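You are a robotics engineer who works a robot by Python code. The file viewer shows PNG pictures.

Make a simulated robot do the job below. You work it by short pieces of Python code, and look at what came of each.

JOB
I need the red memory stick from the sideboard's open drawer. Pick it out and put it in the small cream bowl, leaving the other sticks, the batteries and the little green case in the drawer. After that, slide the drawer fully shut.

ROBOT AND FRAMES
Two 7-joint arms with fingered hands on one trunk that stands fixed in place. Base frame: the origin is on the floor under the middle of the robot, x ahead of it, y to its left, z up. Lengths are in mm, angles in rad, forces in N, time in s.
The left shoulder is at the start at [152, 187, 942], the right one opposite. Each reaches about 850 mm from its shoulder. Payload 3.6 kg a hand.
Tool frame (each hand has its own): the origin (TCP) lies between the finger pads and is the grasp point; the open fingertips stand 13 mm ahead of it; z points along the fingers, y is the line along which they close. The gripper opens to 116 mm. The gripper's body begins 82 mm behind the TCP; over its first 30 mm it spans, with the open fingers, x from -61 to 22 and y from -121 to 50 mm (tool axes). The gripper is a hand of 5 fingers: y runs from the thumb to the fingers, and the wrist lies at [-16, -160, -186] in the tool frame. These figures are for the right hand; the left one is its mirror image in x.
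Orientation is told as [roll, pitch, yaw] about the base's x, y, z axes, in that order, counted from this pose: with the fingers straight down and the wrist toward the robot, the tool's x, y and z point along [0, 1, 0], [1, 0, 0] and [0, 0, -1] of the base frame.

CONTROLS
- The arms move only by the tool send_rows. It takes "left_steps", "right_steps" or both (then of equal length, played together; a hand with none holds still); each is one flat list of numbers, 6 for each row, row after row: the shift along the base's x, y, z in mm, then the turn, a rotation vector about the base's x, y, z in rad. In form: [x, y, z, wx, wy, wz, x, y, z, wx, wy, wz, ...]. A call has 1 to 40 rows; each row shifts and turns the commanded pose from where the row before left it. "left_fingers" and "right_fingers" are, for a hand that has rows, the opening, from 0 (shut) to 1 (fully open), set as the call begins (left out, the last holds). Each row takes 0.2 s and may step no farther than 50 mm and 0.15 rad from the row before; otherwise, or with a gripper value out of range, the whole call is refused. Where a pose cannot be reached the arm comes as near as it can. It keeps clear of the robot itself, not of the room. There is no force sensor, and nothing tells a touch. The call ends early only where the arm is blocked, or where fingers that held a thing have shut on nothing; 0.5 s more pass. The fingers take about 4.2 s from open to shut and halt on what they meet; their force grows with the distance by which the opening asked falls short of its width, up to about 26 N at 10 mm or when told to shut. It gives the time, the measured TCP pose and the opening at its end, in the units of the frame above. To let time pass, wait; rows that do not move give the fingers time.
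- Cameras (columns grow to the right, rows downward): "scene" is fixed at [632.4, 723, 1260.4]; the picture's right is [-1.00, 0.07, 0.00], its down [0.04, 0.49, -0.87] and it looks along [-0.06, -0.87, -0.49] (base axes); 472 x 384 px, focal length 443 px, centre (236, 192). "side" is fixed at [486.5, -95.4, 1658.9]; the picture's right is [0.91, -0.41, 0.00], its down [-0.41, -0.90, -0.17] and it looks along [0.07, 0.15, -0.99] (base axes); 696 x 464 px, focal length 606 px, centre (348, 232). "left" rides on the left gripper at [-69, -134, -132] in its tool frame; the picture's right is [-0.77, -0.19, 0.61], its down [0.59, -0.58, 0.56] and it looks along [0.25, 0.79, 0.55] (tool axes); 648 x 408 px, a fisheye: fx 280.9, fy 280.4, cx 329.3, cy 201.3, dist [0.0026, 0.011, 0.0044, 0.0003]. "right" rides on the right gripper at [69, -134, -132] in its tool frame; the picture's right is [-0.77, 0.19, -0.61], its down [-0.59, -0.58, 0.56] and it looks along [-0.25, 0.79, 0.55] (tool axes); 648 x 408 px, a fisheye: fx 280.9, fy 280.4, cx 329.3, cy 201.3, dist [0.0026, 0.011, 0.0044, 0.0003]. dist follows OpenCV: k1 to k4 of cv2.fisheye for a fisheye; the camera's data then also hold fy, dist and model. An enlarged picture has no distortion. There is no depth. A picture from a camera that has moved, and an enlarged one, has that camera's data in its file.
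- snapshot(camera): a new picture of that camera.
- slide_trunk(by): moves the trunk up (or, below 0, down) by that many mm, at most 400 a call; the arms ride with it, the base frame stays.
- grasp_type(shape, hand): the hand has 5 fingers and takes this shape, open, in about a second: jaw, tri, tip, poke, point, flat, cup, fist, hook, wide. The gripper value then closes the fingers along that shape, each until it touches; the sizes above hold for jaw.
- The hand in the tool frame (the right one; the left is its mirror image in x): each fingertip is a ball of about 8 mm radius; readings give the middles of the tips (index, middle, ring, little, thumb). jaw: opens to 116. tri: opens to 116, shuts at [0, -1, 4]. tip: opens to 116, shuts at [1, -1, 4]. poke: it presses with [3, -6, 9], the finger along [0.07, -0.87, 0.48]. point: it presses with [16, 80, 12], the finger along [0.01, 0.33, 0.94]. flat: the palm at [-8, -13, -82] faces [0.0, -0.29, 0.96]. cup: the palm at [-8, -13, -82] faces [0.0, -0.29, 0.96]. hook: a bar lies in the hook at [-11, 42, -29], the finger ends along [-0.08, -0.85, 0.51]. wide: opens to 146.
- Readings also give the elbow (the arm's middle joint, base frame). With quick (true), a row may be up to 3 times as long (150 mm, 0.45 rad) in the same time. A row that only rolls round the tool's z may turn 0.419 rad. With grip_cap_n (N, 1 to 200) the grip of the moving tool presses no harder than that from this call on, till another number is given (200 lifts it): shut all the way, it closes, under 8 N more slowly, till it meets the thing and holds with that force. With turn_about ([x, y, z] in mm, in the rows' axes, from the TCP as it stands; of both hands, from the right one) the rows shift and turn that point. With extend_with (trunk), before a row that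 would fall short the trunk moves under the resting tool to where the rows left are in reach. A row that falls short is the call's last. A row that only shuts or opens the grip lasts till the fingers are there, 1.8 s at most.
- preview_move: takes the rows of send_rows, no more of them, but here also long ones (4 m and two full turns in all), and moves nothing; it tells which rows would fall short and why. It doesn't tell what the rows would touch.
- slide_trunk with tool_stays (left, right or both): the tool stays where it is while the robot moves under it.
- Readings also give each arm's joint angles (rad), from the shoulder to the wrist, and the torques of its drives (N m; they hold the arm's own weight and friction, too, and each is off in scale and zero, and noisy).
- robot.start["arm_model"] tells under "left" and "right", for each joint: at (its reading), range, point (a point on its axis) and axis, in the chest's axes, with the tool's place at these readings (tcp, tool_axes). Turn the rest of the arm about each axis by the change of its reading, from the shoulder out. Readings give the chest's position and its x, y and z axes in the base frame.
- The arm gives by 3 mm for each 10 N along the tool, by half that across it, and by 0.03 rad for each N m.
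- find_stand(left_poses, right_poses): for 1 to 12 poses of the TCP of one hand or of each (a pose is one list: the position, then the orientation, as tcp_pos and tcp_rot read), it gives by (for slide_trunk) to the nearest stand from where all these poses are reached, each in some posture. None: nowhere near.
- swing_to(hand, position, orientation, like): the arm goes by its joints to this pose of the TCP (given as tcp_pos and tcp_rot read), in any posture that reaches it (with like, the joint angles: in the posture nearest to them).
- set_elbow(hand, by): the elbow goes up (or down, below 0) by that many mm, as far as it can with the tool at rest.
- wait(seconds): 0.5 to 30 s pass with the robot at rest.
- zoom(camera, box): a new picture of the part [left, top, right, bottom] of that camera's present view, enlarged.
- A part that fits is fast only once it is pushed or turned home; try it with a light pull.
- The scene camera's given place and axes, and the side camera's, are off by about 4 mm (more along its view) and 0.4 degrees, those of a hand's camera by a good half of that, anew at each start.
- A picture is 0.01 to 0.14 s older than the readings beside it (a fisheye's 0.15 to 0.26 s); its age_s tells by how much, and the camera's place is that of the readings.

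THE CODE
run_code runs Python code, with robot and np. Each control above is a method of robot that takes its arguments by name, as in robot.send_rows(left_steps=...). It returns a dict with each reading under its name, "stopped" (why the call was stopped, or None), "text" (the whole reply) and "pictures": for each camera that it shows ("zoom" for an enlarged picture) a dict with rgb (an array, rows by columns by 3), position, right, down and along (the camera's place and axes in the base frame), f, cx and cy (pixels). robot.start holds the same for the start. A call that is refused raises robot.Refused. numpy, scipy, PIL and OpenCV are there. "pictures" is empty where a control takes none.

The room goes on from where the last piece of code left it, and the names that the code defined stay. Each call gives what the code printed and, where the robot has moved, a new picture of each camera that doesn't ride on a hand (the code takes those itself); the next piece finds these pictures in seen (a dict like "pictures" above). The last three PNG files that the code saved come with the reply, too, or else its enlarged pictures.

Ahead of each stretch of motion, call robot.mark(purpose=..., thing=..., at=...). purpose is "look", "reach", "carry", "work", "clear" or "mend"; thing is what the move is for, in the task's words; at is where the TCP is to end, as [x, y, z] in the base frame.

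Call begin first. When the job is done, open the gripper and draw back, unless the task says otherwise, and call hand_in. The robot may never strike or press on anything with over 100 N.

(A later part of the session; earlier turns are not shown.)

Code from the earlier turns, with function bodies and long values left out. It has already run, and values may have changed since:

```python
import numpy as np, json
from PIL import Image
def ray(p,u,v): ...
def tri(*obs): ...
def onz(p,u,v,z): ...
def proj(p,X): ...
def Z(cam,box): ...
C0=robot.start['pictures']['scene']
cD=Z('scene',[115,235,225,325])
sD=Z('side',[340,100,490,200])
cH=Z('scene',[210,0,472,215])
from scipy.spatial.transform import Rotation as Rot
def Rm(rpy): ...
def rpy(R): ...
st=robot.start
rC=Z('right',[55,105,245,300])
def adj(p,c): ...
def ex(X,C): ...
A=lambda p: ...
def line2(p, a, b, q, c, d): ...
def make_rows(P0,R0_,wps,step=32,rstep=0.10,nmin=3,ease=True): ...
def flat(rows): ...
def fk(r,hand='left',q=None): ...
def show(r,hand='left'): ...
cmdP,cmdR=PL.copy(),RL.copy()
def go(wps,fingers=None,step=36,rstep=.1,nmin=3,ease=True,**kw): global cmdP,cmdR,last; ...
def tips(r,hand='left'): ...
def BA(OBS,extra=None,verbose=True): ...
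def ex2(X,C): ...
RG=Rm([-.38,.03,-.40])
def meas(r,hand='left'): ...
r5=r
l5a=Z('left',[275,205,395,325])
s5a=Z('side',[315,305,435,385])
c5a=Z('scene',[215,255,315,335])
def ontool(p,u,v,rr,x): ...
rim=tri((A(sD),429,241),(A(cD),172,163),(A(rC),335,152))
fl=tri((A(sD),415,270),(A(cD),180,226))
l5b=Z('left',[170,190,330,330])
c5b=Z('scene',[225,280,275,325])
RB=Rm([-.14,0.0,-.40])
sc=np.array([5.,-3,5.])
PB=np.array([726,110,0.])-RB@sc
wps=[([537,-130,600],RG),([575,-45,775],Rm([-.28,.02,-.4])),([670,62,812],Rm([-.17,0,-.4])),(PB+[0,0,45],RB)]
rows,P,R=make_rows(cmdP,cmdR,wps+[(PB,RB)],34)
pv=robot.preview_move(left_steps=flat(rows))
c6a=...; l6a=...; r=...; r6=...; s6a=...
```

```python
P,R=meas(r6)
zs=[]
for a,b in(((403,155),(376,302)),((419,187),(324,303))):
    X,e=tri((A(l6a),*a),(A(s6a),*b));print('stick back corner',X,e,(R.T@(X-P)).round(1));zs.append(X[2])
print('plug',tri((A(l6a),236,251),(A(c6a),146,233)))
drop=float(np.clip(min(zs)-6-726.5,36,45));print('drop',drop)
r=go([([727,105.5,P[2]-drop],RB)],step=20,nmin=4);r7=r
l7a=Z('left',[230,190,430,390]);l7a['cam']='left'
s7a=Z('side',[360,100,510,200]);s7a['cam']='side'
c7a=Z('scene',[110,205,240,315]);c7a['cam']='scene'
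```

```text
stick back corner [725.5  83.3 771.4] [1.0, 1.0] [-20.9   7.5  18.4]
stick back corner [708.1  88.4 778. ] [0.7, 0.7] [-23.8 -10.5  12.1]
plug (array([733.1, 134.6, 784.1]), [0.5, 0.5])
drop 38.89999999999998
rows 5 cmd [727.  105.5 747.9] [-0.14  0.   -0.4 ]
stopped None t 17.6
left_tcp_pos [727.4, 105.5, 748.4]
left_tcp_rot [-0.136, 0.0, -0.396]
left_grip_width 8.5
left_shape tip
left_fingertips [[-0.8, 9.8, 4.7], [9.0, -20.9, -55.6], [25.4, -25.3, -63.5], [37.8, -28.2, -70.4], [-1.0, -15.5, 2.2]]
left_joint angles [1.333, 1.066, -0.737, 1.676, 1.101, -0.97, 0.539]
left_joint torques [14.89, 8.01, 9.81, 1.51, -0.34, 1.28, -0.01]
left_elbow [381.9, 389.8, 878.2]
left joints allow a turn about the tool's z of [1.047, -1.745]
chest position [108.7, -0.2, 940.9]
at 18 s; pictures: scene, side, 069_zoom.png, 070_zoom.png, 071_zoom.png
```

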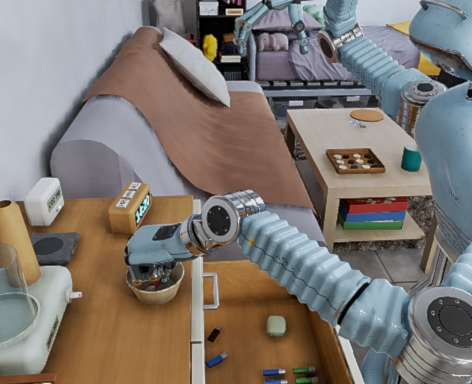

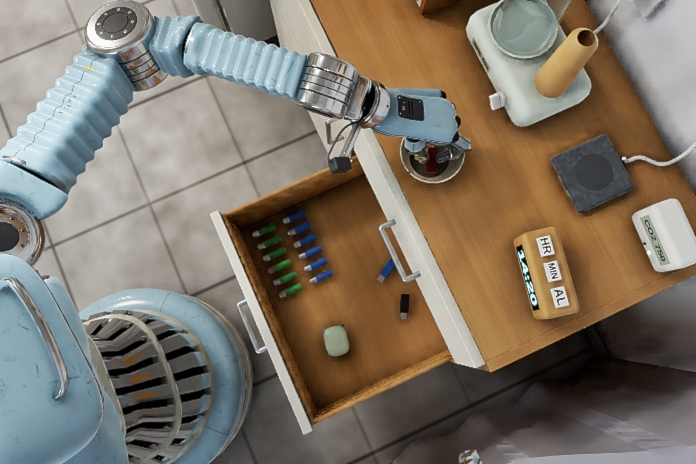

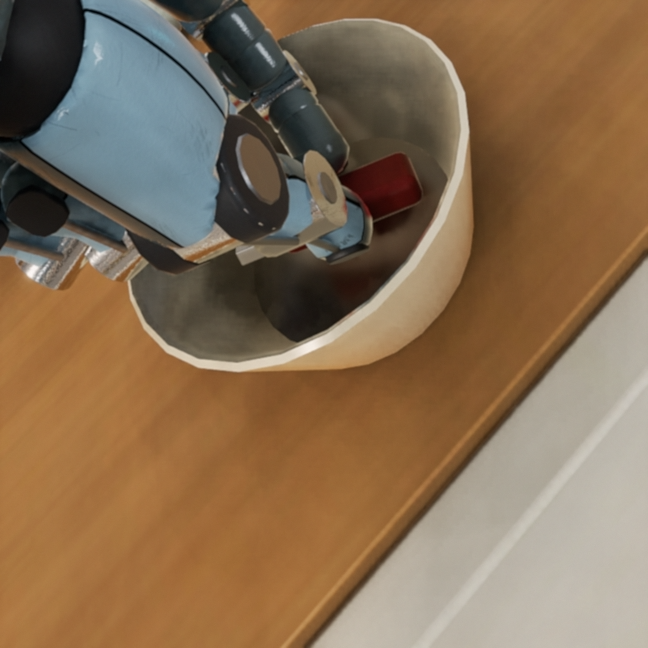

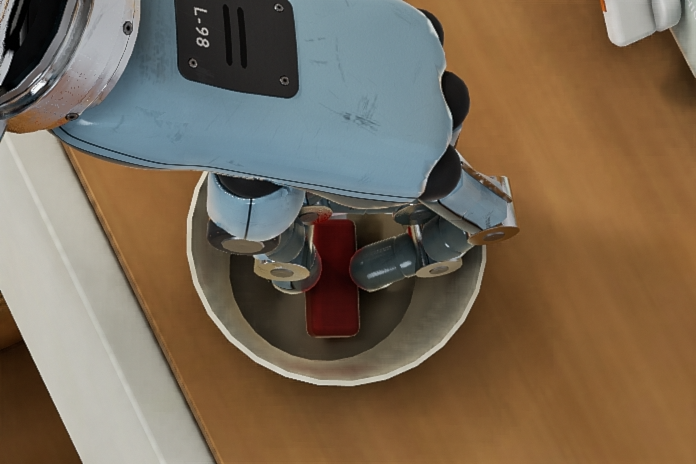

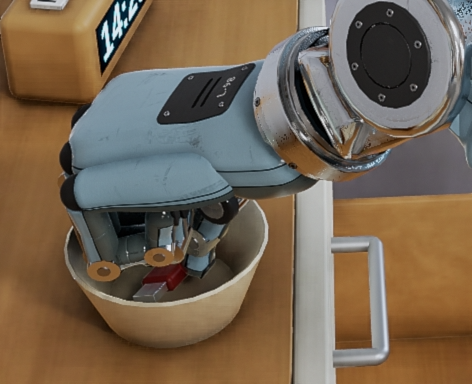

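```python
r=robot.send_rows(left_steps=[0,0,-3.5,0,0,0]);cmdP=cmdP+[0,0,-3.5]
robot.mark(purpose='clear',thing='red memory stick',at=[715,105,800])
r=robot.send_rows(left_steps=[0]*6,left_fingers=0.25);show(r);r8=r
l8a=Z('left',[230,190,430,390]);l8a['cam']='left'
s8a=Z('side',[360,100,510,200]);s8a['cam']='side'
c8a=Z('scene',[110,205,240,315]);c8a['cam']='scene'
```

```text
stopped None t 19.9
left_tcp_pos [728.4, 104.8, 745.1]
left_tcp_rot [-0.136, 0.0, -0.396]
left_grip_width 28.8
left_shape tip
left_fingertips [[1.1, 22.4, 4.9], [8.5, -19.6, -40.8], [26.1, -24.9, -52.6], [37.3, -28.5, -61.1], [-1.2, -19.3, 2.5]]
left_joint angles [1.325, 1.066, -0.737, 1.677, 1.094, -0.963, 0.539]
left_joint torques [15.59, 8.45, 9.43, 1.33, -0.35, 1.25, -0.11]
left_elbow [378.0, 391.3, 876.7]
left joints allow a turn about the tool's z of [1.047, -1.745]
chest position [108.7, -0.3, 940.9]
at 20 s; pictures: scene, side, 075_zoom.png, 076_zoom.png, 077_zoom.png
```

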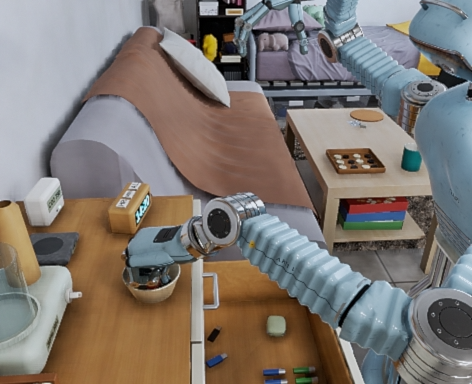

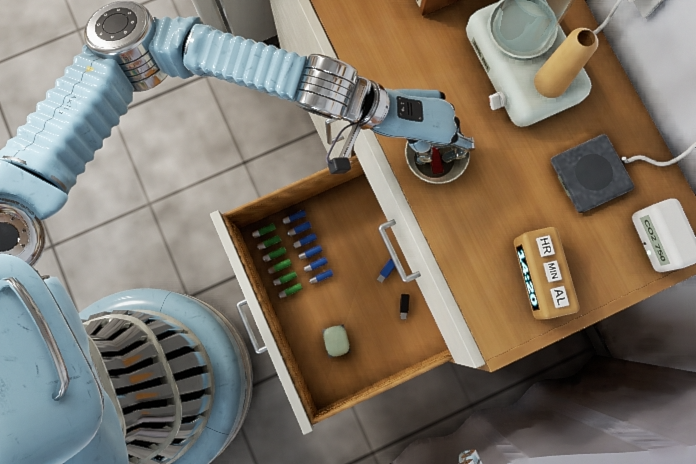

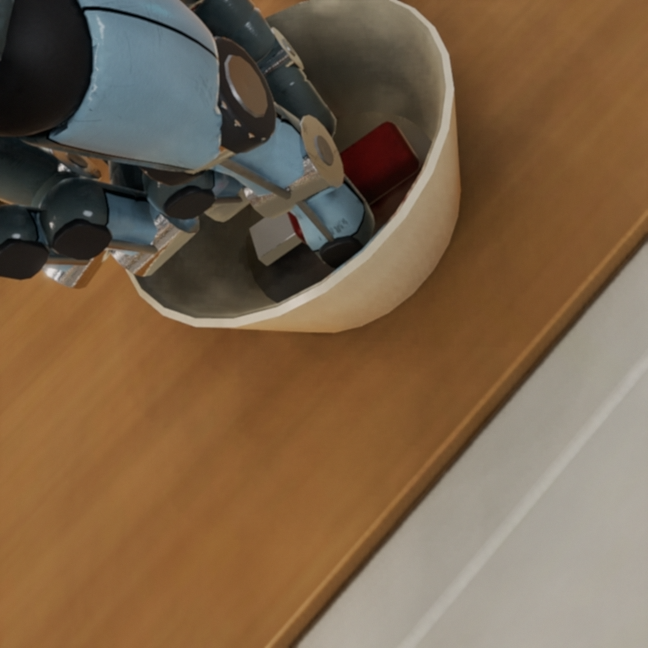

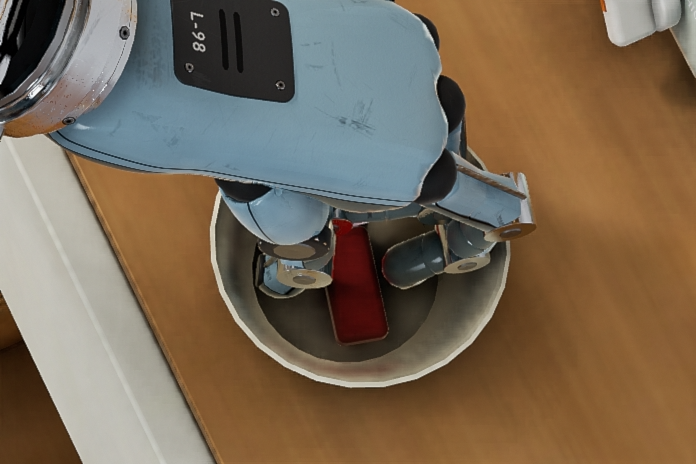

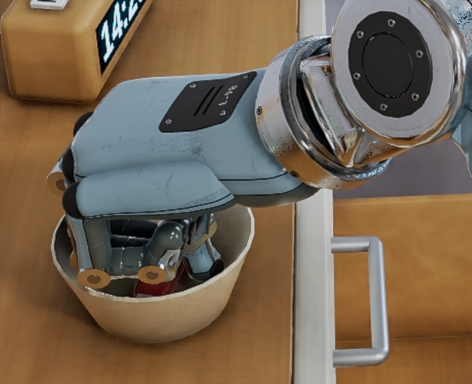

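```python
robot.mark(purpose='clear',thing='small cream bowl',at=[640,115,830])
r=go([(cmdP+[-4,1,40],RB),([700,108,818],RB),([640,115,830],RB)],step=30);r9=r
s9a=Z('side',[360,100,510,200]);s9a['cam']='side'
c9a=Z('scene',[330,130,472,384]);c9a['cam']='scene'
l9=robot.snapshot(camera='right')['pictures']['right'];l9['cam']='right'
r9a=Z('right',[15,300,100,385]);r9a['cam']='right'
```

```text
rows 7 cmd [640. 115. 830.] [-0.14  0.   -0.4 ]
stopped None t 21.7
left_tcp_pos [639.2, 116.4, 829.5]
left_tcp_rot [-0.134, -0.002, -0.394]
left_grip_width 28.8
left_shape tip
left_fingertips [[-0.9, 22.5, 5.8], [10.4, -20.2, -41.5], [24.8, -25.4, -50.7], [37.6, -28.9, -59.8], [-1.1, -22.8, 3.8]]
left_joint angles [1.335, 1.311, -0.607, 2.042, 1.222, -1.119, 0.737]
left_joint torques [12.73, 8.36, 9.24, -0.64, -0.48, 1.08, -0.1]
left_elbow [339.3, 440.7, 929.2]
left joints allow a turn about the tool's z of [1.571, -2.269]
chest position [108.9, -0.3, 940.4]
at 22 s; pictures: scene, side, 080_zoom.png, 081_zoom.png, 083_zoom.png
```

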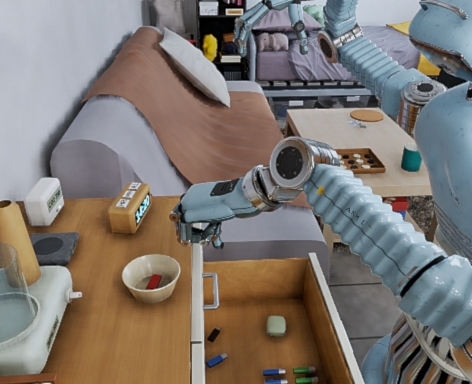

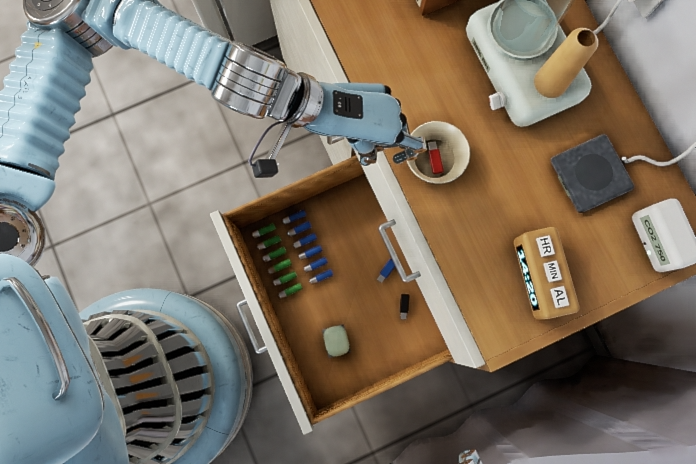

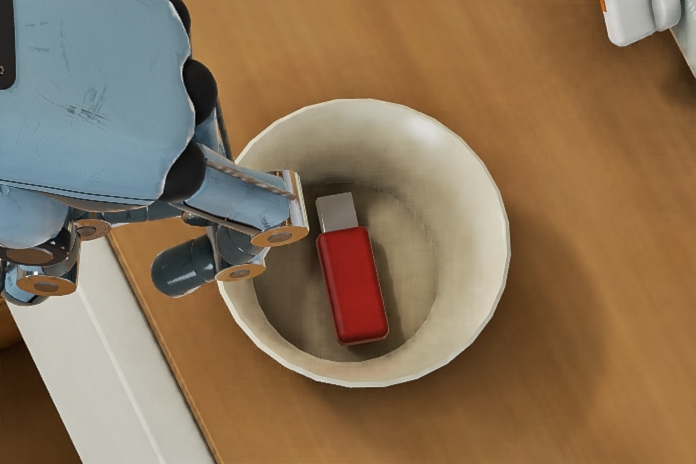

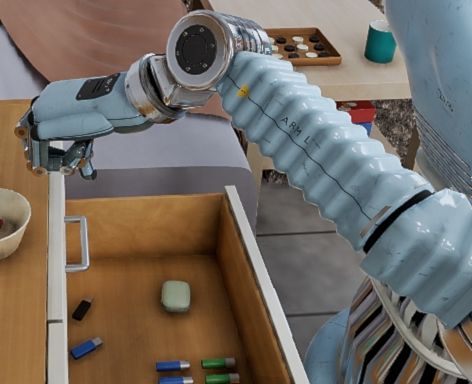

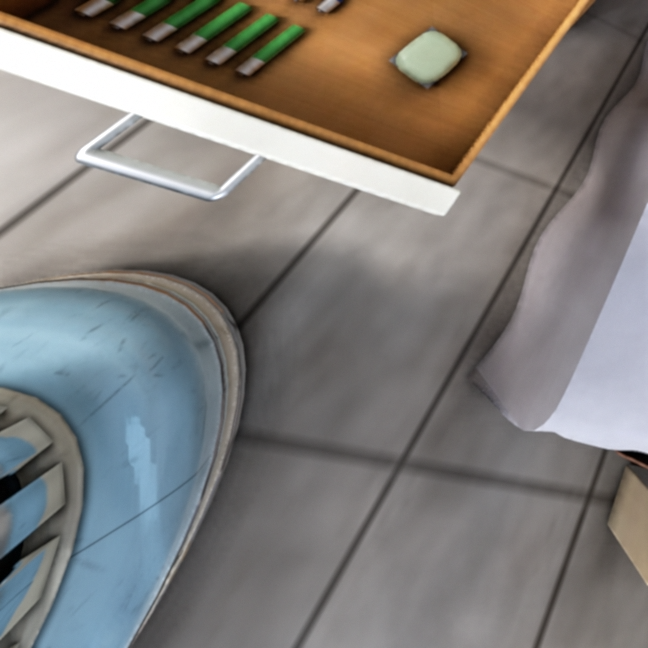

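```python
def sil(p,u,v,ax=np.array([0.,0])):
    o,d=ray(A(p),u,v);t=((ax-o[:2])@d[:2])/(d[:2]@d[:2]);X=o+t*d;return X.round(),round(np.linalg.norm(X[:2]-ax))
for uv in[(362,360),(388,335),(395,322),(405,298),(425,272),(437,240),(430,200),(426,150)]: print(uv,sil(C0,*uv))
SP={'mcp_i':([-8,14,-92],11),'mcp_m':([10,15,-93],11),'mcp_r':([28,11,-92],11),'mcp_l':([46,2,-88],11),
'pip_i':([-8,15,-38],10),'pip_m':([10,18,-36],10),'pip_r':([28,12,-38],10),'pip_l':([46,3,-42],10),'thumb':([0,-25,-26],10),
'wrist':([16,-160,-186],48),'cam':([-73,-146,-140],22),'flange':([16,-119,-149],36),'back':([16,-35,-112],24)}
def trunk_r(z): return np.interp(z,[300,420,520,600,700,800],[215,190,175,152,140,165])
def evalp(o,yc,zc,gap=14):
    R=Rm(o);W={k:(R@np.array(c,float),s) for k,(c,s) in SP.items()}
    k0=max(W,key=lambda k:W[k][0][0]+W[k][1]);c,s=W[k0]
    P=np.array([348.6-gap-c[0]-s,yc-c[1],zc-c[2]])
    print(o,'front',k0,'TCP',P.round(),{k:round(c[0]+s-w[0]-t) for k,(w,t) in W.items() if k[:3] in('mcp','pip')})
    for k in('wrist','cam','flange','thumb','pip_i','mcp_i','pip_l'):
        X=P+W[k][0];print('   ',k,X.round(),round(np.hypot(X[0],X[1])-trunk_r(X[2])-W[k][1]),end='')
    print();return P,R
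for o,yc in(([0,.25,-.35],130),([-.2,.3,-.45],125),([0,.45,-.35],120),([-.3,.2,-.55],130)):
    P,R=evalp(o,yc,505)
    wps=[([470,135,710],Rot.from_rotvec(.6*Rot.from_matrix(R@RB.T).as_rotvec()).as_matrix()@RB),(P+[14,10,125],R),(P,R)]
    rows,_,_=make_rows(cmdP,cmdR,wps,40)
    rows=np.vstack([rows,[[31.4,0,0,0,0,0]]*10])
    print('   ',len(rows),robot.preview_move(left_steps=flat(rows))['text'][:500])
```

```text
(362, 360) (array([ 211., -107.,  235.]), 236)
(388, 335) (array([160., -93., 346.]), 185)
(395, 322) (array([151., -90., 396.]), 176)
(405, 298) (array([142., -86., 482.]), 167)
(425, 272) (array([116., -75., 574.]), 138)
(437, 240) (array([110., -72., 670.]), 131)
(430, 200) (array([142., -86., 769.]), 166)
(426, 150) (array([172., -97., 885.]), 197)
[0, 0.25, -0.35] front mcp_r TCP [283. 115. 419.] {'mcp_i': 10, 'mcp_m': 2, 'mcp_r': 0, 'mcp_l': 3, 'pip_i': 22, 'pip_m': 14, 'pip_r': 13, 'pip_l': 14}
    wrist [186. 168. 638.] 55    cam [157.  83. 590.] 1    flange [214. 157. 592.] 76    thumb [266. 121. 450.] 97    pip_i [302.  99. 452.] 123    mcp_i [314.  95. 504.] 140    pip_l [311. 154. 459.] 153
    27 left hand would fall short: row 6, 7, 8, 9, 10, 11, 12 (row 6: joint 4 at its end (1 is at the shoulder); short by 8.0 mm and 0.0 rad; another posture of the arm reaches the last pose; with extend_with the robot looks for a place from which the rows are in reach)
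left fingertips at the last pose, as now bent (base frame): [[615.0, 109.0, 408.0], [590.0, 128.0, 463.0], [592.0, 143.0, 475.0], [596.0, 155.0, 484.0], [573.0, 122.0, 421.0]]
[-0.2, 0.3, -0.45] front mcp_r TCP [272.  99. 427.] {'mcp_i': 11, 'mcp_m': 3, 'mcp_r': 0, 'mcp_l': 2, 'pip_i': 30, 'pip_m': 21, 'pip_r': 19, 'pip_l': 19}
    wrist [205. 190. 646.] 85    cam [167. 101. 616.] 23    flange [227. 171. 599.] 96    thumb [259. 111. 459.] 88    pip_i [295.  88. 460.] 114    mcp_i [313.  91. 511.] 138    pip_l [306. 142. 457.] 143
    27 left hand would fall short: row 7, 8, 9, 10, 11, 12 (row 7: joint 4 at its end (1 is at the shoulder); short by 20.0 mm and 0.017 rad; another posture of the arm reaches the last pose; with extend_with the robot looks for a place from which the rows are in reach)
left fingertips at the last pose, as now bent (base frame): [[602.0, 90.0, 417.0], [586.0, 119.0, 470.0], [589.0, 136.0, 479.0], [595.0, 148.0, 486.0], [563.0, 108.0, 431.0]]
[0, 0.45, -0.35] front mcp_r TCP [267. 111. 427.] {'mcp_i': 10, 'mcp_m': 2, 'mcp_r': 0, 'mcp_l': 3, 'pip_i': 32, 'pip_m': 24, 'pip_r': 22, 'pip_l': 22}
    wrist [213. 148. 664.] 67    cam [176.  66. 617.] 16    flange [233. 140. 613.] 85    thumb [257. 115. 461.] 87    pip_i [293.  93. 455.] 112    mcp_i [314.  85. 504.] 137    pip_l [303. 147. 463.] 143
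    27 left hand would fall short: row 7, 8, 9, 10, 11, 12 (row 7: joint 4 at its end (1 is at the shoulder); short by 20.0 mm and 0.017 rad; another posture of the arm reaches the last pose; with extend_with the robot looks for a place from which the rows are in reach)
left fingertips at the last pose, as now bent (base frame): [[597.0, 105.0, 413.0], [584.0, 120.0, 473.0], [588.0, 135.0, 485.0], [593.0, 146.0, 494.0], [559.0, 118.0, 434.0]]
[-0.3, 0.2, -0.55] front mcp_r TCP [273.  98. 429.] {'mcp_i': 14, 'mcp_m': 4, 'mcp_r': 0, 'mcp_l': 1, 'pip_i': 31, 'pip_m': 21, 'pip_r': 17, 'pip_l': 15}
    wrist [205. 222. 630.] 106    cam [162. 132. 610.] 37    flange [228. 195. 588.] 108    thumb [260. 115. 458.] 90    pip_i [294.  89. 464.] 114    mcp_i [310.  98. 515.] 138    pip_l [309. 142. 455.] 145
    27 left hand would fall short: row 8, 9, 10, 11, 12 (row 8: joint 4 at its end (1 is at the shoulder); short by 48.0 mm and 0.017 rad; another posture of the arm reaches the last pose; with extend_with the robot looks for a place from which the rows are in reach)
left fingertips at the last pose, as now bent (base frame): [[603.0, 86.0, 421.0], [587.0, 123.0, 469.0], [592.0, 141.0, 476.0], [597.0, 154.0, 481.0], [565.0, 109.0, 431.0]]
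at 22 s; pictures: scene, side
```

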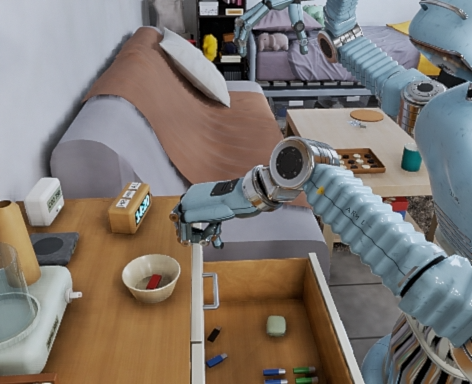

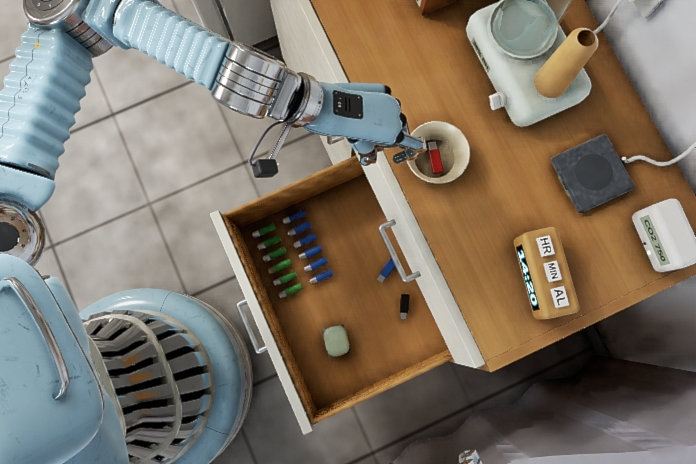

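```python
def pushR(a,b,th):
    return Rot.from_rotvec([th,0,0]).as_matrix()@Rm([0,b,-a])
cands={}
for a,b,th in((.2,.3,-.6),(.2,.3,-.8),(.2,.22,-.95)):
    o=list(rpy(pushR(a,b,th)).round(3))
    P,R=evalp(o,135,505,gap=18)
    wps=[([470,120,690],Rot.from_rotvec(.6*Rot.from_matrix(R@RB.T).as_rotvec()).as_matrix()@RB),(P+[22,18,125],R),(P+[0,8,70],R),(P,R)]
    rows,PP,RR=make_rows(cmdP,cmdR,wps,40)
    # clearance to the front panel and trunk along the way
    dmin=1e9;tmin=1e9
    for i in range(len(PP)-1):
        for f in np.linspace(0,1,5):
            for k,(c,s) in SP.items():
                X=(1-f)*(PP[i]+RR[i]@c)+f*(PP[i+1]+RR[i+1]@c)
                for lo,hi in(([348,-214,367],[376,223,540]),([314,-50,435],[349,60,468]),([366,204,390],[650,215,532])):
                    dmin=min(dmin,np.linalg.norm(X-np.clip(X,lo,hi))-s)
                tmin=min(tmin,np.hypot(X[0],X[1])-trunk_r(X[2])-s)
    rows=np.vstack([rows,[[31.8,0,0,0,0,0]]*10])
    print('   clear',round(dmin),round(tmin),len(rows),robot.preview_move(left_steps=flat(rows))['text'][:260])
    cands[th]=(P,R,wps)
```

```text
[np.float64(-0.593), np.float64(0.137), np.float64(-0.333)] front mcp_m TCP [277.  86. 436.] {'mcp_i': 5, 'mcp_m': 0, 'mcp_r': 0, 'mcp_l': 6, 'pip_i': 21, 'pip_m': 15, 'pip_r': 16, 'pip_l': 20}
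    wrist [184. 242. 602.] 104    cam [166. 143. 612.] 47    flange [212. 211. 566.] 101    thumb [261. 107. 461.] 88    pip_i [300.  93. 470.] 122    mcp_i [315. 120. 514.] 150    pip_l [301. 143. 445.] 137
   clear 17 47 27 left hand would fall short: row 8, 9, 10, 11, 12 (row 8: joint 4 at its end (1 is at the shoulder); short by 30.0 mm and 0.035 rad; another posture of the arm reaches the last pose; with extend_with the robot looks for a place from which the rows are in reach)
[np.float64(-0.782), np.float64(0.07), np.float64(-0.352)] front mcp_m TCP [277.  73. 447.] {'mcp_i': 5, 'mcp_m': 0, 'mcp_r': 0, 'mcp_l': 6, 'pip_i': 20, 'pip_m': 15, 'pip_r': 16, 'pip_l': 20}
    wrist [184. 259. 579.] 112    cam [166. 164. 608.] 60    flange [212. 221. 550.] 104    thumb [261.  99. 467.] 86    pip_i [300.  87. 479.] 121    mcp_i [315. 122. 517.] 151    pip_l [301. 131. 444.] 132
   clear 17 60 27 every row is in reach
left fingertips at the last pose, as now bent (base frame): [[613.0, 63.0, 443.0], [589.0, 114.0, 471.0], [589.0, 133.0, 468.0], [591.0, 148.0, 466.0], [571.0, 78.0, 447.0]]
[np.float64(-0.923), np.float64(-0.031), np.float64(-0.295)] front mcp_m TCP [283.  62. 456.] {'mcp_i': 5, 'mcp_m': 0, 'mcp_r': 0, 'mcp_l': 6, 'pip_i': 16, 'pip_m': 10, 'pip_r': 12, 'pip_l': 16}
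    wrist [173. 261. 551.] 99    cam [159. 171. 595.] 58    flange [205. 220. 530.] 93    thumb [265.  89. 471.] 87    pip_i [304.  82. 486.] 125    mcp_i [315. 124. 519.] 152    pip_l [304. 120. 445.] 131
   clear 17 58 26 every row is in reach
left fingertips at the last pose, as now bent (base frame): [[620.0, 52.0, 454.0], [592.0, 106.0, 473.0], [592.0, 124.0, 467.0], [593.0, 138.0, 463.0], [577.0, 66.0, 454.0]]
at 22 s; pictures: scene, side
```

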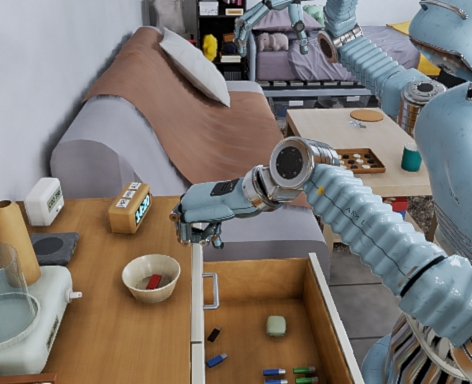

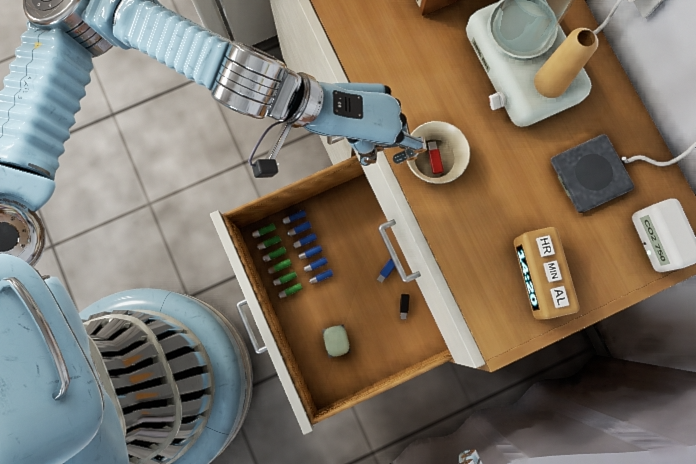

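```python
RP=pushR(.2,.24,-.93)
PP0,RP=evalp(list(rpy(RP)),135,498,gap=18)
wps=[([470,115,695],Rot.from_rotvec(.6*Rot.from_matrix(RP@RB.T).as_rotvec()).as_matrix()@RB),(PP0+[22,20,134],RP),(PP0+[0,9,78],RP),(PP0,RP)]
rows,_,_=make_rows(cmdP,cmdR,wps,36)
pv=robot.preview_move(left_steps=flat(np.vstack([rows,[[32.2,0,0,0,0,0]]*10])));print(pv['text'][:200])
if 'every row is in reach' in pv['text']:
    robot.mark(purpose='reach',thing='drawer',at=[float(x) for x in PP0.round()])
    r=robot.grasp_type(shape='fist',hand='left');show(r)
    r=go(wps,step=36);r10=r
    s10=Z('side',[100,130,370,370]);s10['cam']='side'
    l10=robot.snapshot(camera='left')['pictures']['left'];l10['cam']='left'
    Image.fromarray(s10['rgb']).save('s10.png')
    Image.fromarray(l10['rgb']).resize((1296,816),Image.LANCZOS).save('l10.png')
```

```text
[np.float64(-0.9038319722831651), np.float64(-0.012586285098581174), np.float64(-0.31092398647332153)] front mcp_m TCP [282.  64. 448.] {'mcp_i': 5, 'mcp_m': 0, 'mcp_r': 0, 'mcp_l': 6, 'pip_i': 17, 'pip_m': 11, 'pip_r': 13, 'pip_l': 17}
    wrist [176. 262. 549.] 101    cam [161. 171. 590.] 58    flange [206. 222. 526.] 93    thumb [264.  91. 464.] 86    pip_i [303.  83. 478.] 123    mcp_i [315. 124. 512.] 151    pip_l [303. 121. 438.] 130
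every row is in reach
left fingertips at the last pose, as now bent (base frame): [[623.0, 54.0, 446.0], [595.0, 107.0, 466.0], [595.0, 125.0, 460.0], [597.0, 140.0, 456.0], [580.0, 68.0, 447.0]]
stopped None t 23.3
left_tcp_pos [638.1, 116.0, 830.2]
left_tcp_rot [-0.136, 0.002, -0.396]
left_grip_width 0.0
left_shape fist
left_fingertips [[-7.5, -21.6, -48.7], [10.9, -27.1, -51.3], [24.8, -31.4, -53.1], [38.1, -32.1, -57.9], [-28.2, 29.8, -26.6]]
left_joint angles [1.339, 1.311, -0.607, 2.042, 1.227, -1.122, 0.735]
left_joint torques [11.67, 8.58, 8.88, -0.15, -0.65, 1.23, -0.12]
left_elbow [341.2, 440.2, 927.7]
chest position [108.9, -0.2, 940.4]
rows 18 cmd [281.7  63.9 448.1] [-0.904 -0.013 -0.311]
stopped None t 27.4
left_tcp_pos [278.5, 64.0, 447.6]
left_tcp_rot [-0.903, -0.013, -0.309]
left_grip_width 107.9
left_shape fist
left_fingertips [[-0.9, -21.0, -61.7], [12.3, -27.2, -54.7], [25.9, -32.1, -59.5], [38.1, -32.1, -66.0], [-25.6, 14.4, -21.6]]
left_joint angles [-0.11, 0.92, -0.778, 1.906, 0.325, 0.239, 0.956]
left_joint torques [-2.66, 7.18, 3.3, 5.34, 0.07, 1.48, -0.1]
left_elbow [43.7, 425.6, 746.6]
left joints allow a turn about the tool's z of [4.887, -1.571]
chest position [109.0, -0.8, 940.7]
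at 27 s; pictures: scene, side, s10.png, l10.png
```

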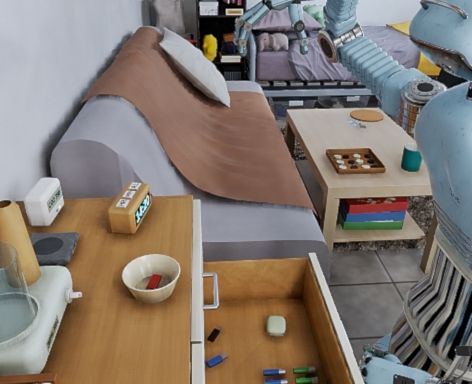

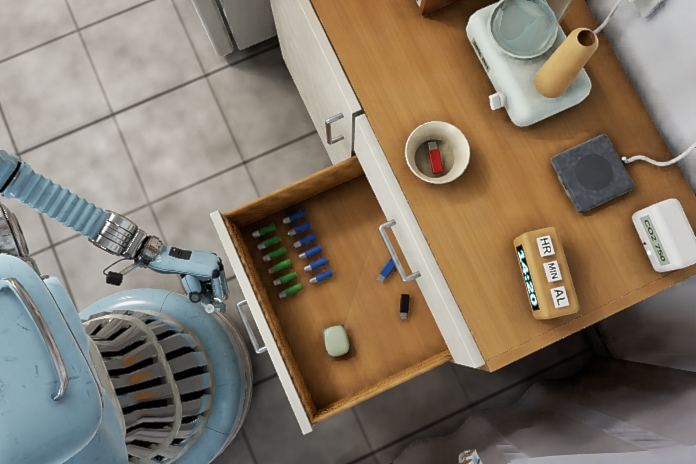

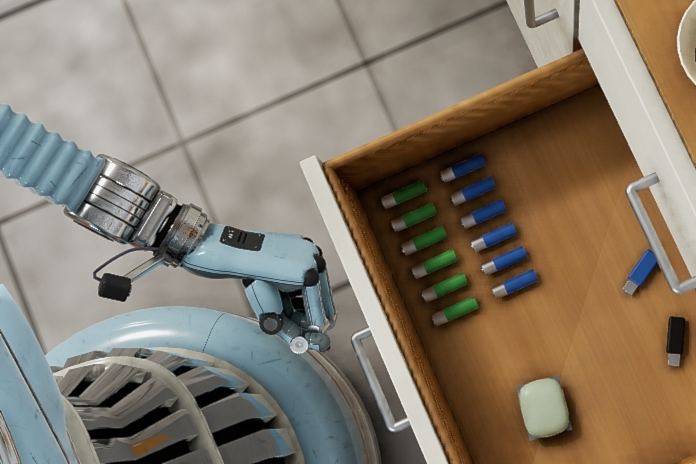

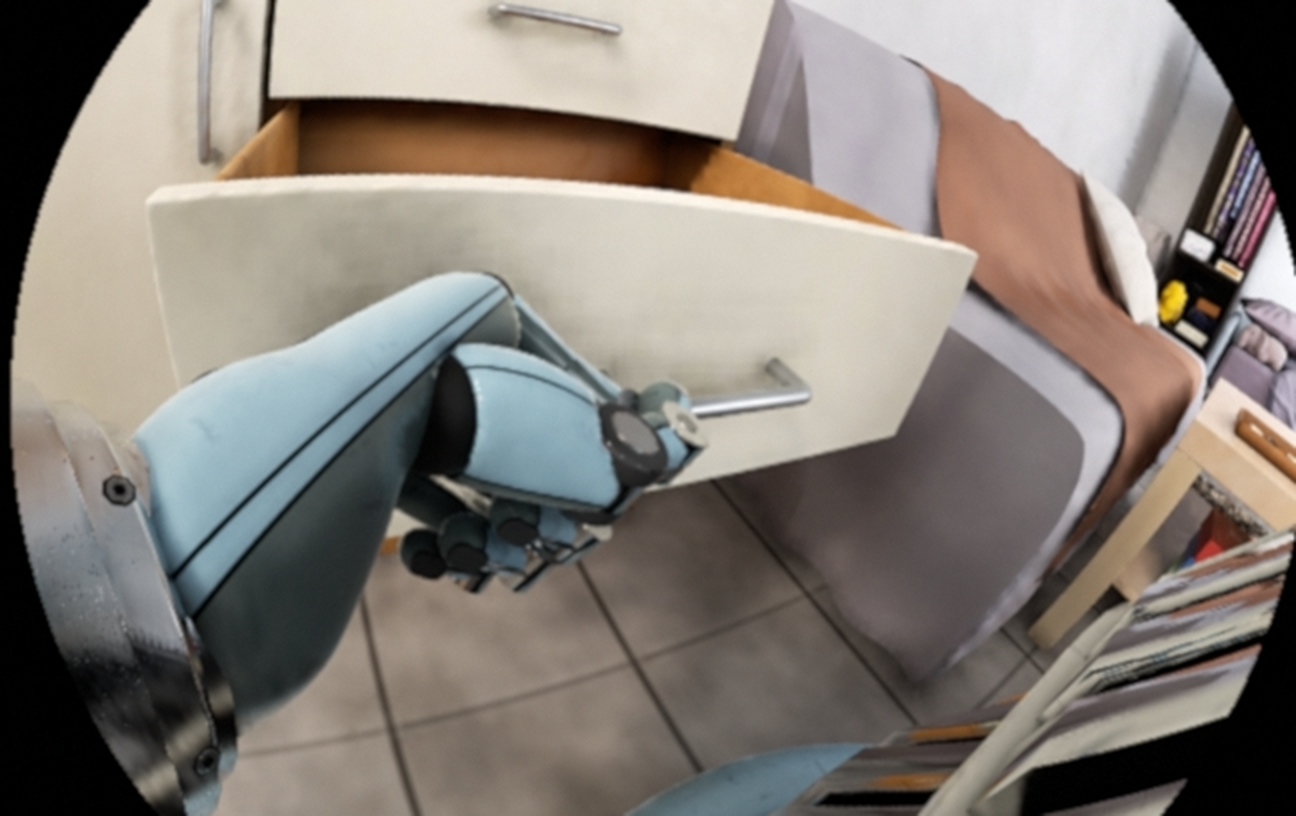

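```python
robot.mark(purpose='work',thing='drawer',at=[600,72,448])
dx=[8,7,6,7,11,16,21,24,24,24,24,24,24,24,21,17,12,7]
rows=np.zeros((len(dx),6));rows[:,0]=dx;rows[0,1]=4;rows[1,1]=4
print(rows.sum(0))
r=robot.send_rows(left_steps=flat(rows));cmdP=cmdP+rows.sum(0)[:3];print(cmdP);show(r);r11=r
s11=Z('side',[290,130,500,380]);s11['cam']='side'
c11=Z('scene',[175,240,295,384]);c11['cam']='scene'
l11=robot.snapshot(camera='left')['pictures']['left'];l11['cam']='left'
Image.fromarray(s11['rgb']).save('s11.png');Image.fromarray(c11['rgb']).resize((944,768),Image.LANCZOS).save('c11.png')
Image.fromarray(l11['rgb']).resize((1296,816),Image.LANCZOS).save('l11.png')
```

```text
[301.   8.   0.   0.   0.   0.]
[582.66797925  71.94125918 448.14203017]
stopped None t 31.4
left_tcp_pos [581.6, 70.4, 447.2]
left_tcp_rot [-0.902, -0.016, -0.302]
left_grip_width 107.9
left_shape fist
left_fingertips [[-1.6, -21.1, -62.4], [10.0, -26.8, -54.2], [25.9, -32.1, -59.5], [38.1, -32.1, -66.0], [-24.7, 14.8, -23.7]]
left_joint angles [0.86, 0.895, -1.23, 1.29, 0.469, 0.34, 1.485]
left_joint torques [11.11, 9.78, 7.66, 2.08, 0.44, 0.97, -0.08]
left_elbow [299.0, 385.9, 747.4]
left joints allow a turn about the tool's z of [0.524, -2.094]
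chest position [108.9, -0.9, 940.7]
at 31 s; pictures: scene, side, s11.png, c11.png, l11.png
```

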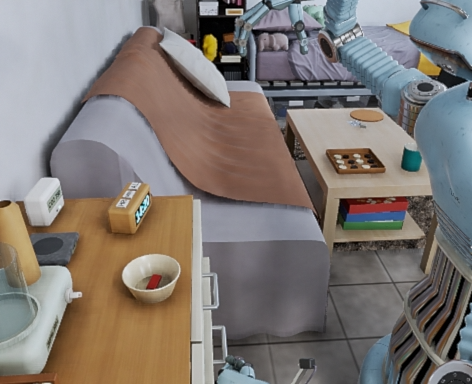

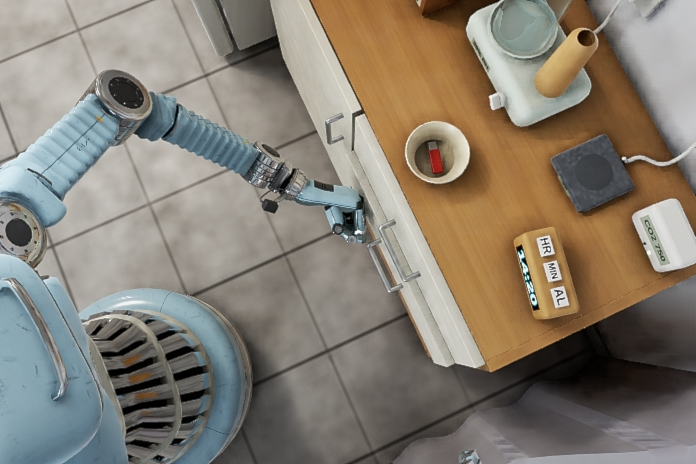

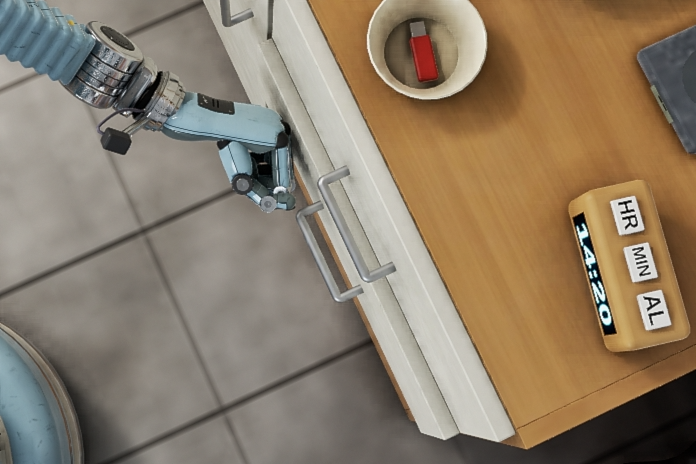

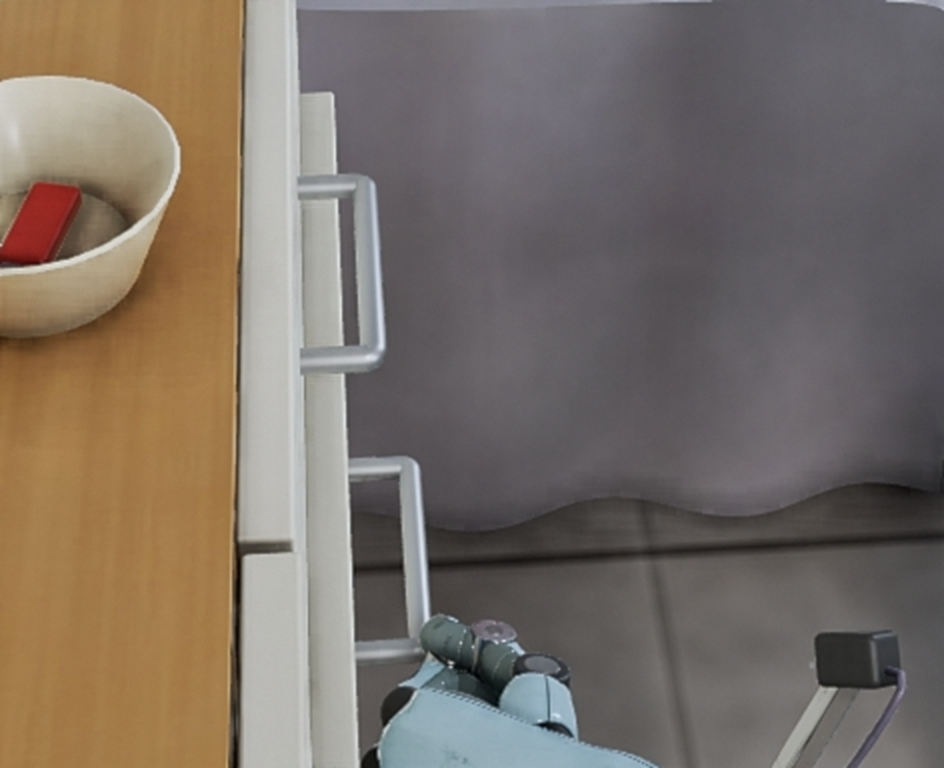

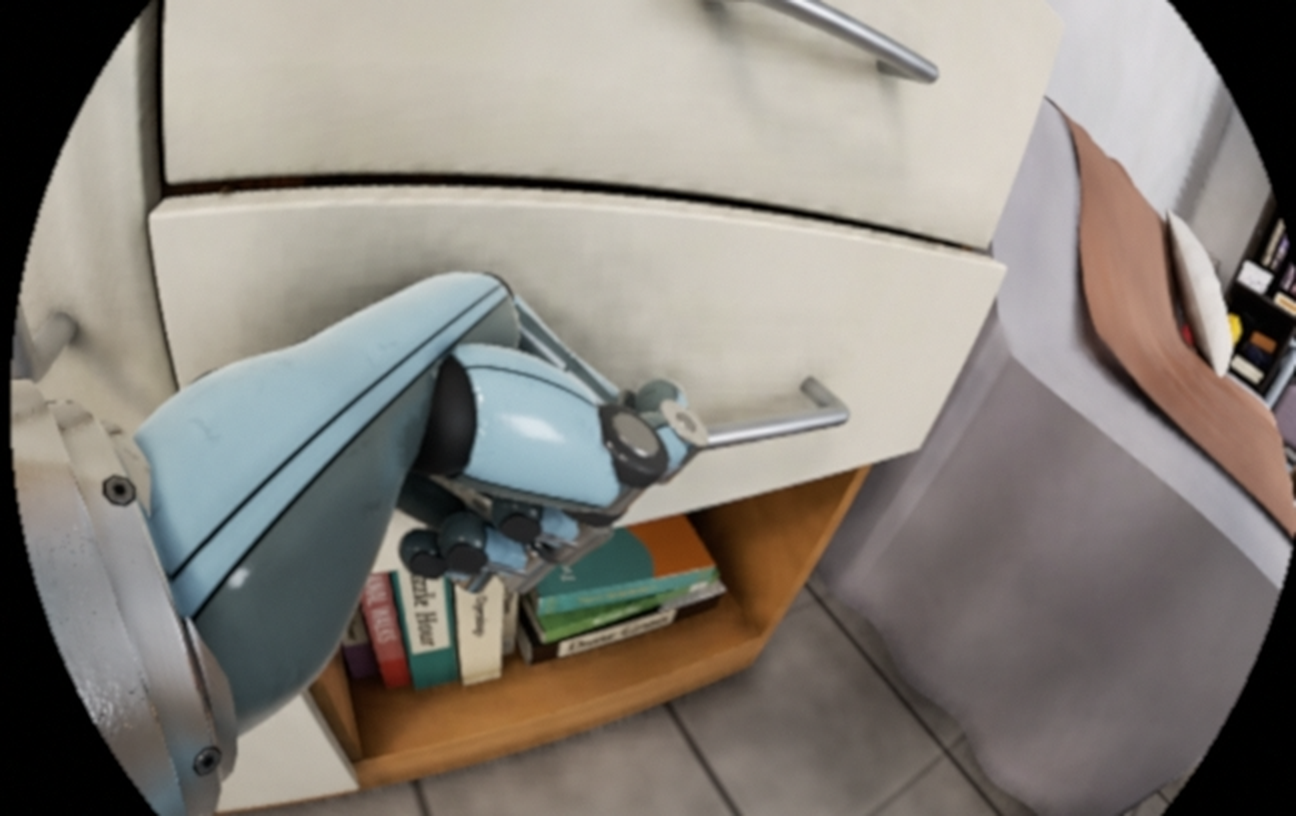

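```python
print('corner',tri((A(s11),445,440),(A(c11),333/2,92/2),(A(l11),1006/2,265/2)),onz(A(c11),333/2,92/2,539.4))
print('lower handle',tri((A(s11),337,298),(A(c11),410/2,466/2),(A(l11),842/2,413/2)))
print('upper handle',tri((A(s11),366,278),(A(c11),366/2,184/2),(A(l11),931/2,73/2)))
s11b=Z('side',[415,335,495,385]);s11b['cam']='side'
c11b=Z('scene',[180,245,240,340]);c11b['cam']='scene'
```

```text
corner (array([ 633.2, -214.5,  538. ]), [1.6, 1.4, 2.8]) [ 632.2 -214.1  539.4]
lower handle (array([603.6, -43.2, 458.2]), [1.2, 1.1, 1.8])
upper handle (array([621.1, -43.8, 620.1]), [1.9, 2.0, 3.5])
at 31 s; pictures: 105_zoom.png, 106_zoom.png
```

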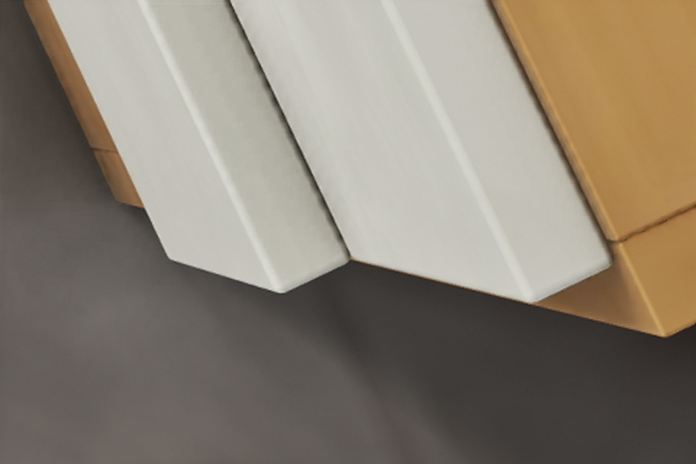

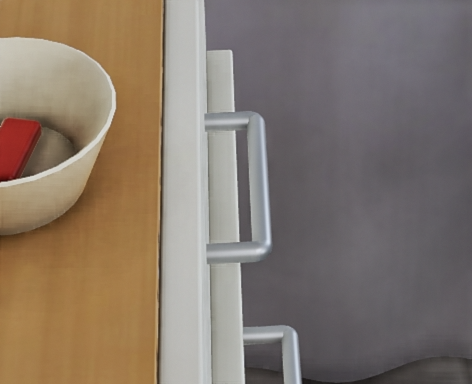

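```python
print(onz(A(s11b),279,294,539.4),onz(A(s11b),351,258,544.4))
rows=np.zeros((5,6));rows[:,0]=[4,6,4.5,3,1.5]
r=robot.send_rows(left_steps=flat(rows));cmdP=cmdP+rows.sum(0)[:3];print(cmdP);show(r);r12=r
s12b=Z('side',[415,335,495,385]);s12b['cam']='side'
c12b=Z('scene',[180,245,240,340]);c12b['cam']='scene'
l12=Z('left',[440,80,540,180]);l12['cam']='left'
```

```text
[ 631.2 -214.9  539.4] [ 647.3 -214.   544.4]
[601.66797925  71.94125918 448.14203017]
stopped None t 32.6
left_tcp_pos [599.5, 70.9, 446.4]
left_tcp_rot [-0.902, -0.015, -0.301]
left_grip_width 107.9
left_shape fist
left_fingertips [[-1.6, -21.1, -62.4], [10.0, -26.8, -54.2], [25.9, -32.1, -59.5], [38.1, -32.1, -66.0], [-25.4, 15.2, -23.9]]
left_joint angles [0.916, 0.873, -1.272, 1.22, 0.466, 0.368, 1.531]
left_joint torques [13.85, 9.79, 9.55, 0.77, 0.9, 1.15, -0.1]
left_elbow [311.3, 375.6, 751.3]
left joints allow a turn about the tool's z of [0.349, -2.094]
chest position [108.9, -0.8, 940.6]
at 33 s; pictures: scene, side, 108_zoom.png, 109_zoom.png, 110_zoom.png
```

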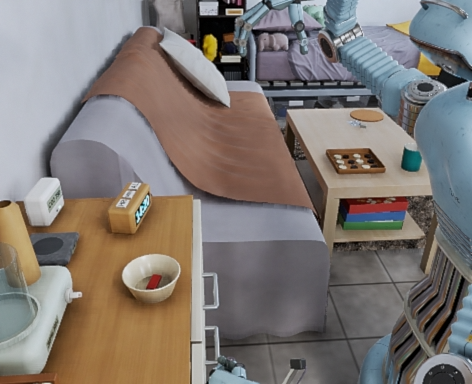

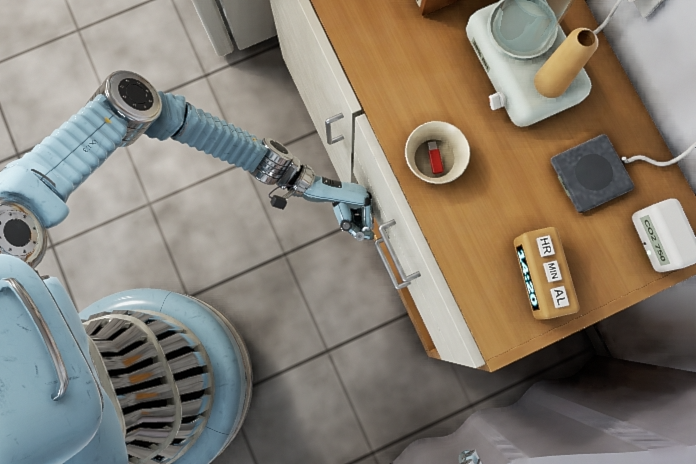

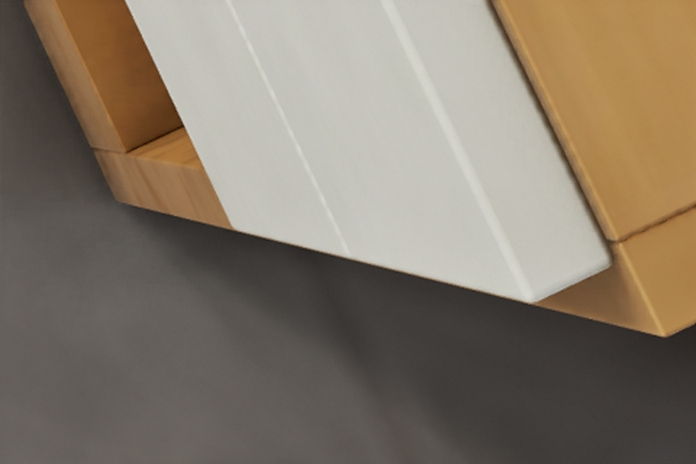

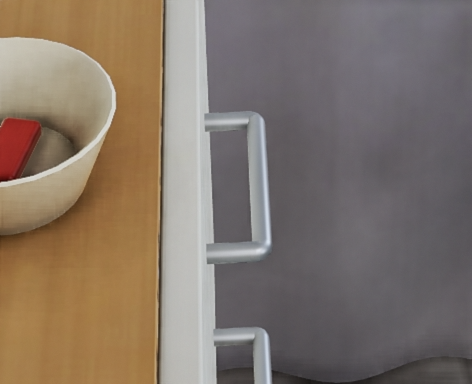

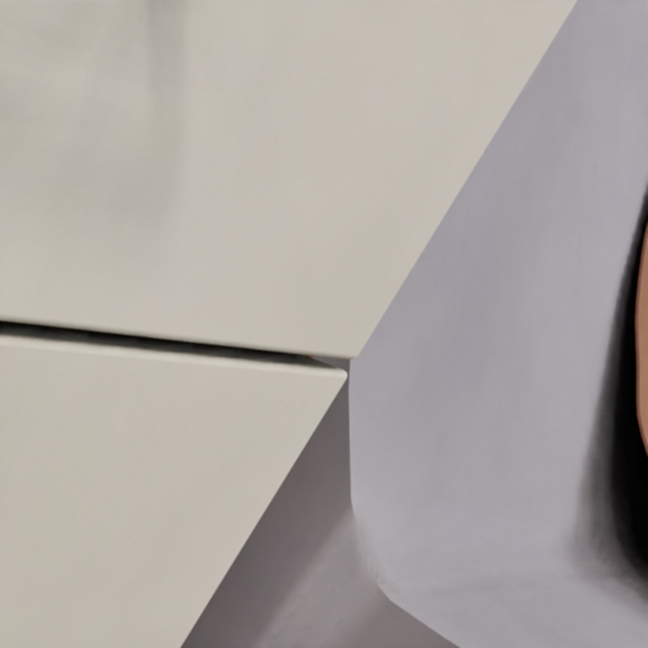

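```python
robot.mark(purpose='clear',thing='drawer',at=[440,115,540])
RE=Rm([-.6,0,-.3])
wps=[(cmdP+[-45,4,6],RP),([440,115,540],RE)]
rows,_,_=make_rows(cmdP,cmdR,wps,34)
pv=robot.preview_move(left_steps=flat(rows));print(pv['text'][:150])
if 'every row is in reach' in pv['text']:
    r=go(wps,step=34)
    r=robot.grasp_type(shape='jaw',hand='left');show(r)
    s13=Z('side',[415,335,495,385]);s13b=Z('side',[380,105,500,200])
    l13=robot.snapshot(camera='right')['pictures']['right']
    Image.fromarray(s13['rgb']).save('a13.png');Image.fromarray(s13b['rgb']).save('b13.png')
    Image.fromarray(l13['rgb']).resize((1296,816),Image.LANCZOS).save('r13.png')
```

```text
every row is in reach
left fingertips at the last pose, as now bent (base frame): [[429.0, 153.0, 593.0], [425.0, 160.0, 580.0], [425.0, 178.0, 575.0]
rows 8 cmd [440. 115. 540.] [-0.6  0.  -0.3]
stopped None t 34.7
left_tcp_pos [440.2, 116.6, 541.4]
left_tcp_rot [-0.599, -0.003, -0.298]
left_grip_width 107.9
left_shape fist
left_fingertips [[-1.8, -20.6, -61.3], [13.7, -25.8, -53.8], [25.9, -32.1, -59.5], [38.1, -32.1, -66.0], [-26.0, 13.4, -23.6]]
left_joint angles [0.178, 1.204, -0.592, 2.211, 0.284, -0.29, 1.271]
left_joint torques [3.52, 9.61, 6.23, 4.14, -0.08, 1.32, -0.03]
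left_elbow [144.9, 480.8, 797.5]
left joints allow a turn about the tool's z of [5.411, -1.222]
chest position [109.3, -0.7, 940.4]
stopped None t 35.6
left_tcp_pos [440.5, 116.4, 541.4]
left_tcp_rot [-0.599, -0.005, -0.298]
left_grip_width 100.4
left_shape jaw
left_fingertips [[-8.6, 64.5, 3.7], [12.4, 54.9, 6.4], [28.6, 57.4, 3.6], [43.9, 55.1, -11.2], [-5.5, -63.9, 4.7]]
left_joint angles [0.18, 1.204, -0.593, 2.208, 0.286, -0.284, 1.271]
left_joint torques [2.71, 9.42, 6.41, 5.01, -0.34, 1.34, -0.13]
left_elbow [144.5, 477.7, 796.7]
chest position [109.1, -0.7, 940.4]
at 36 s; pictures: scene, side, a13.png, b13.png, r13.png
```

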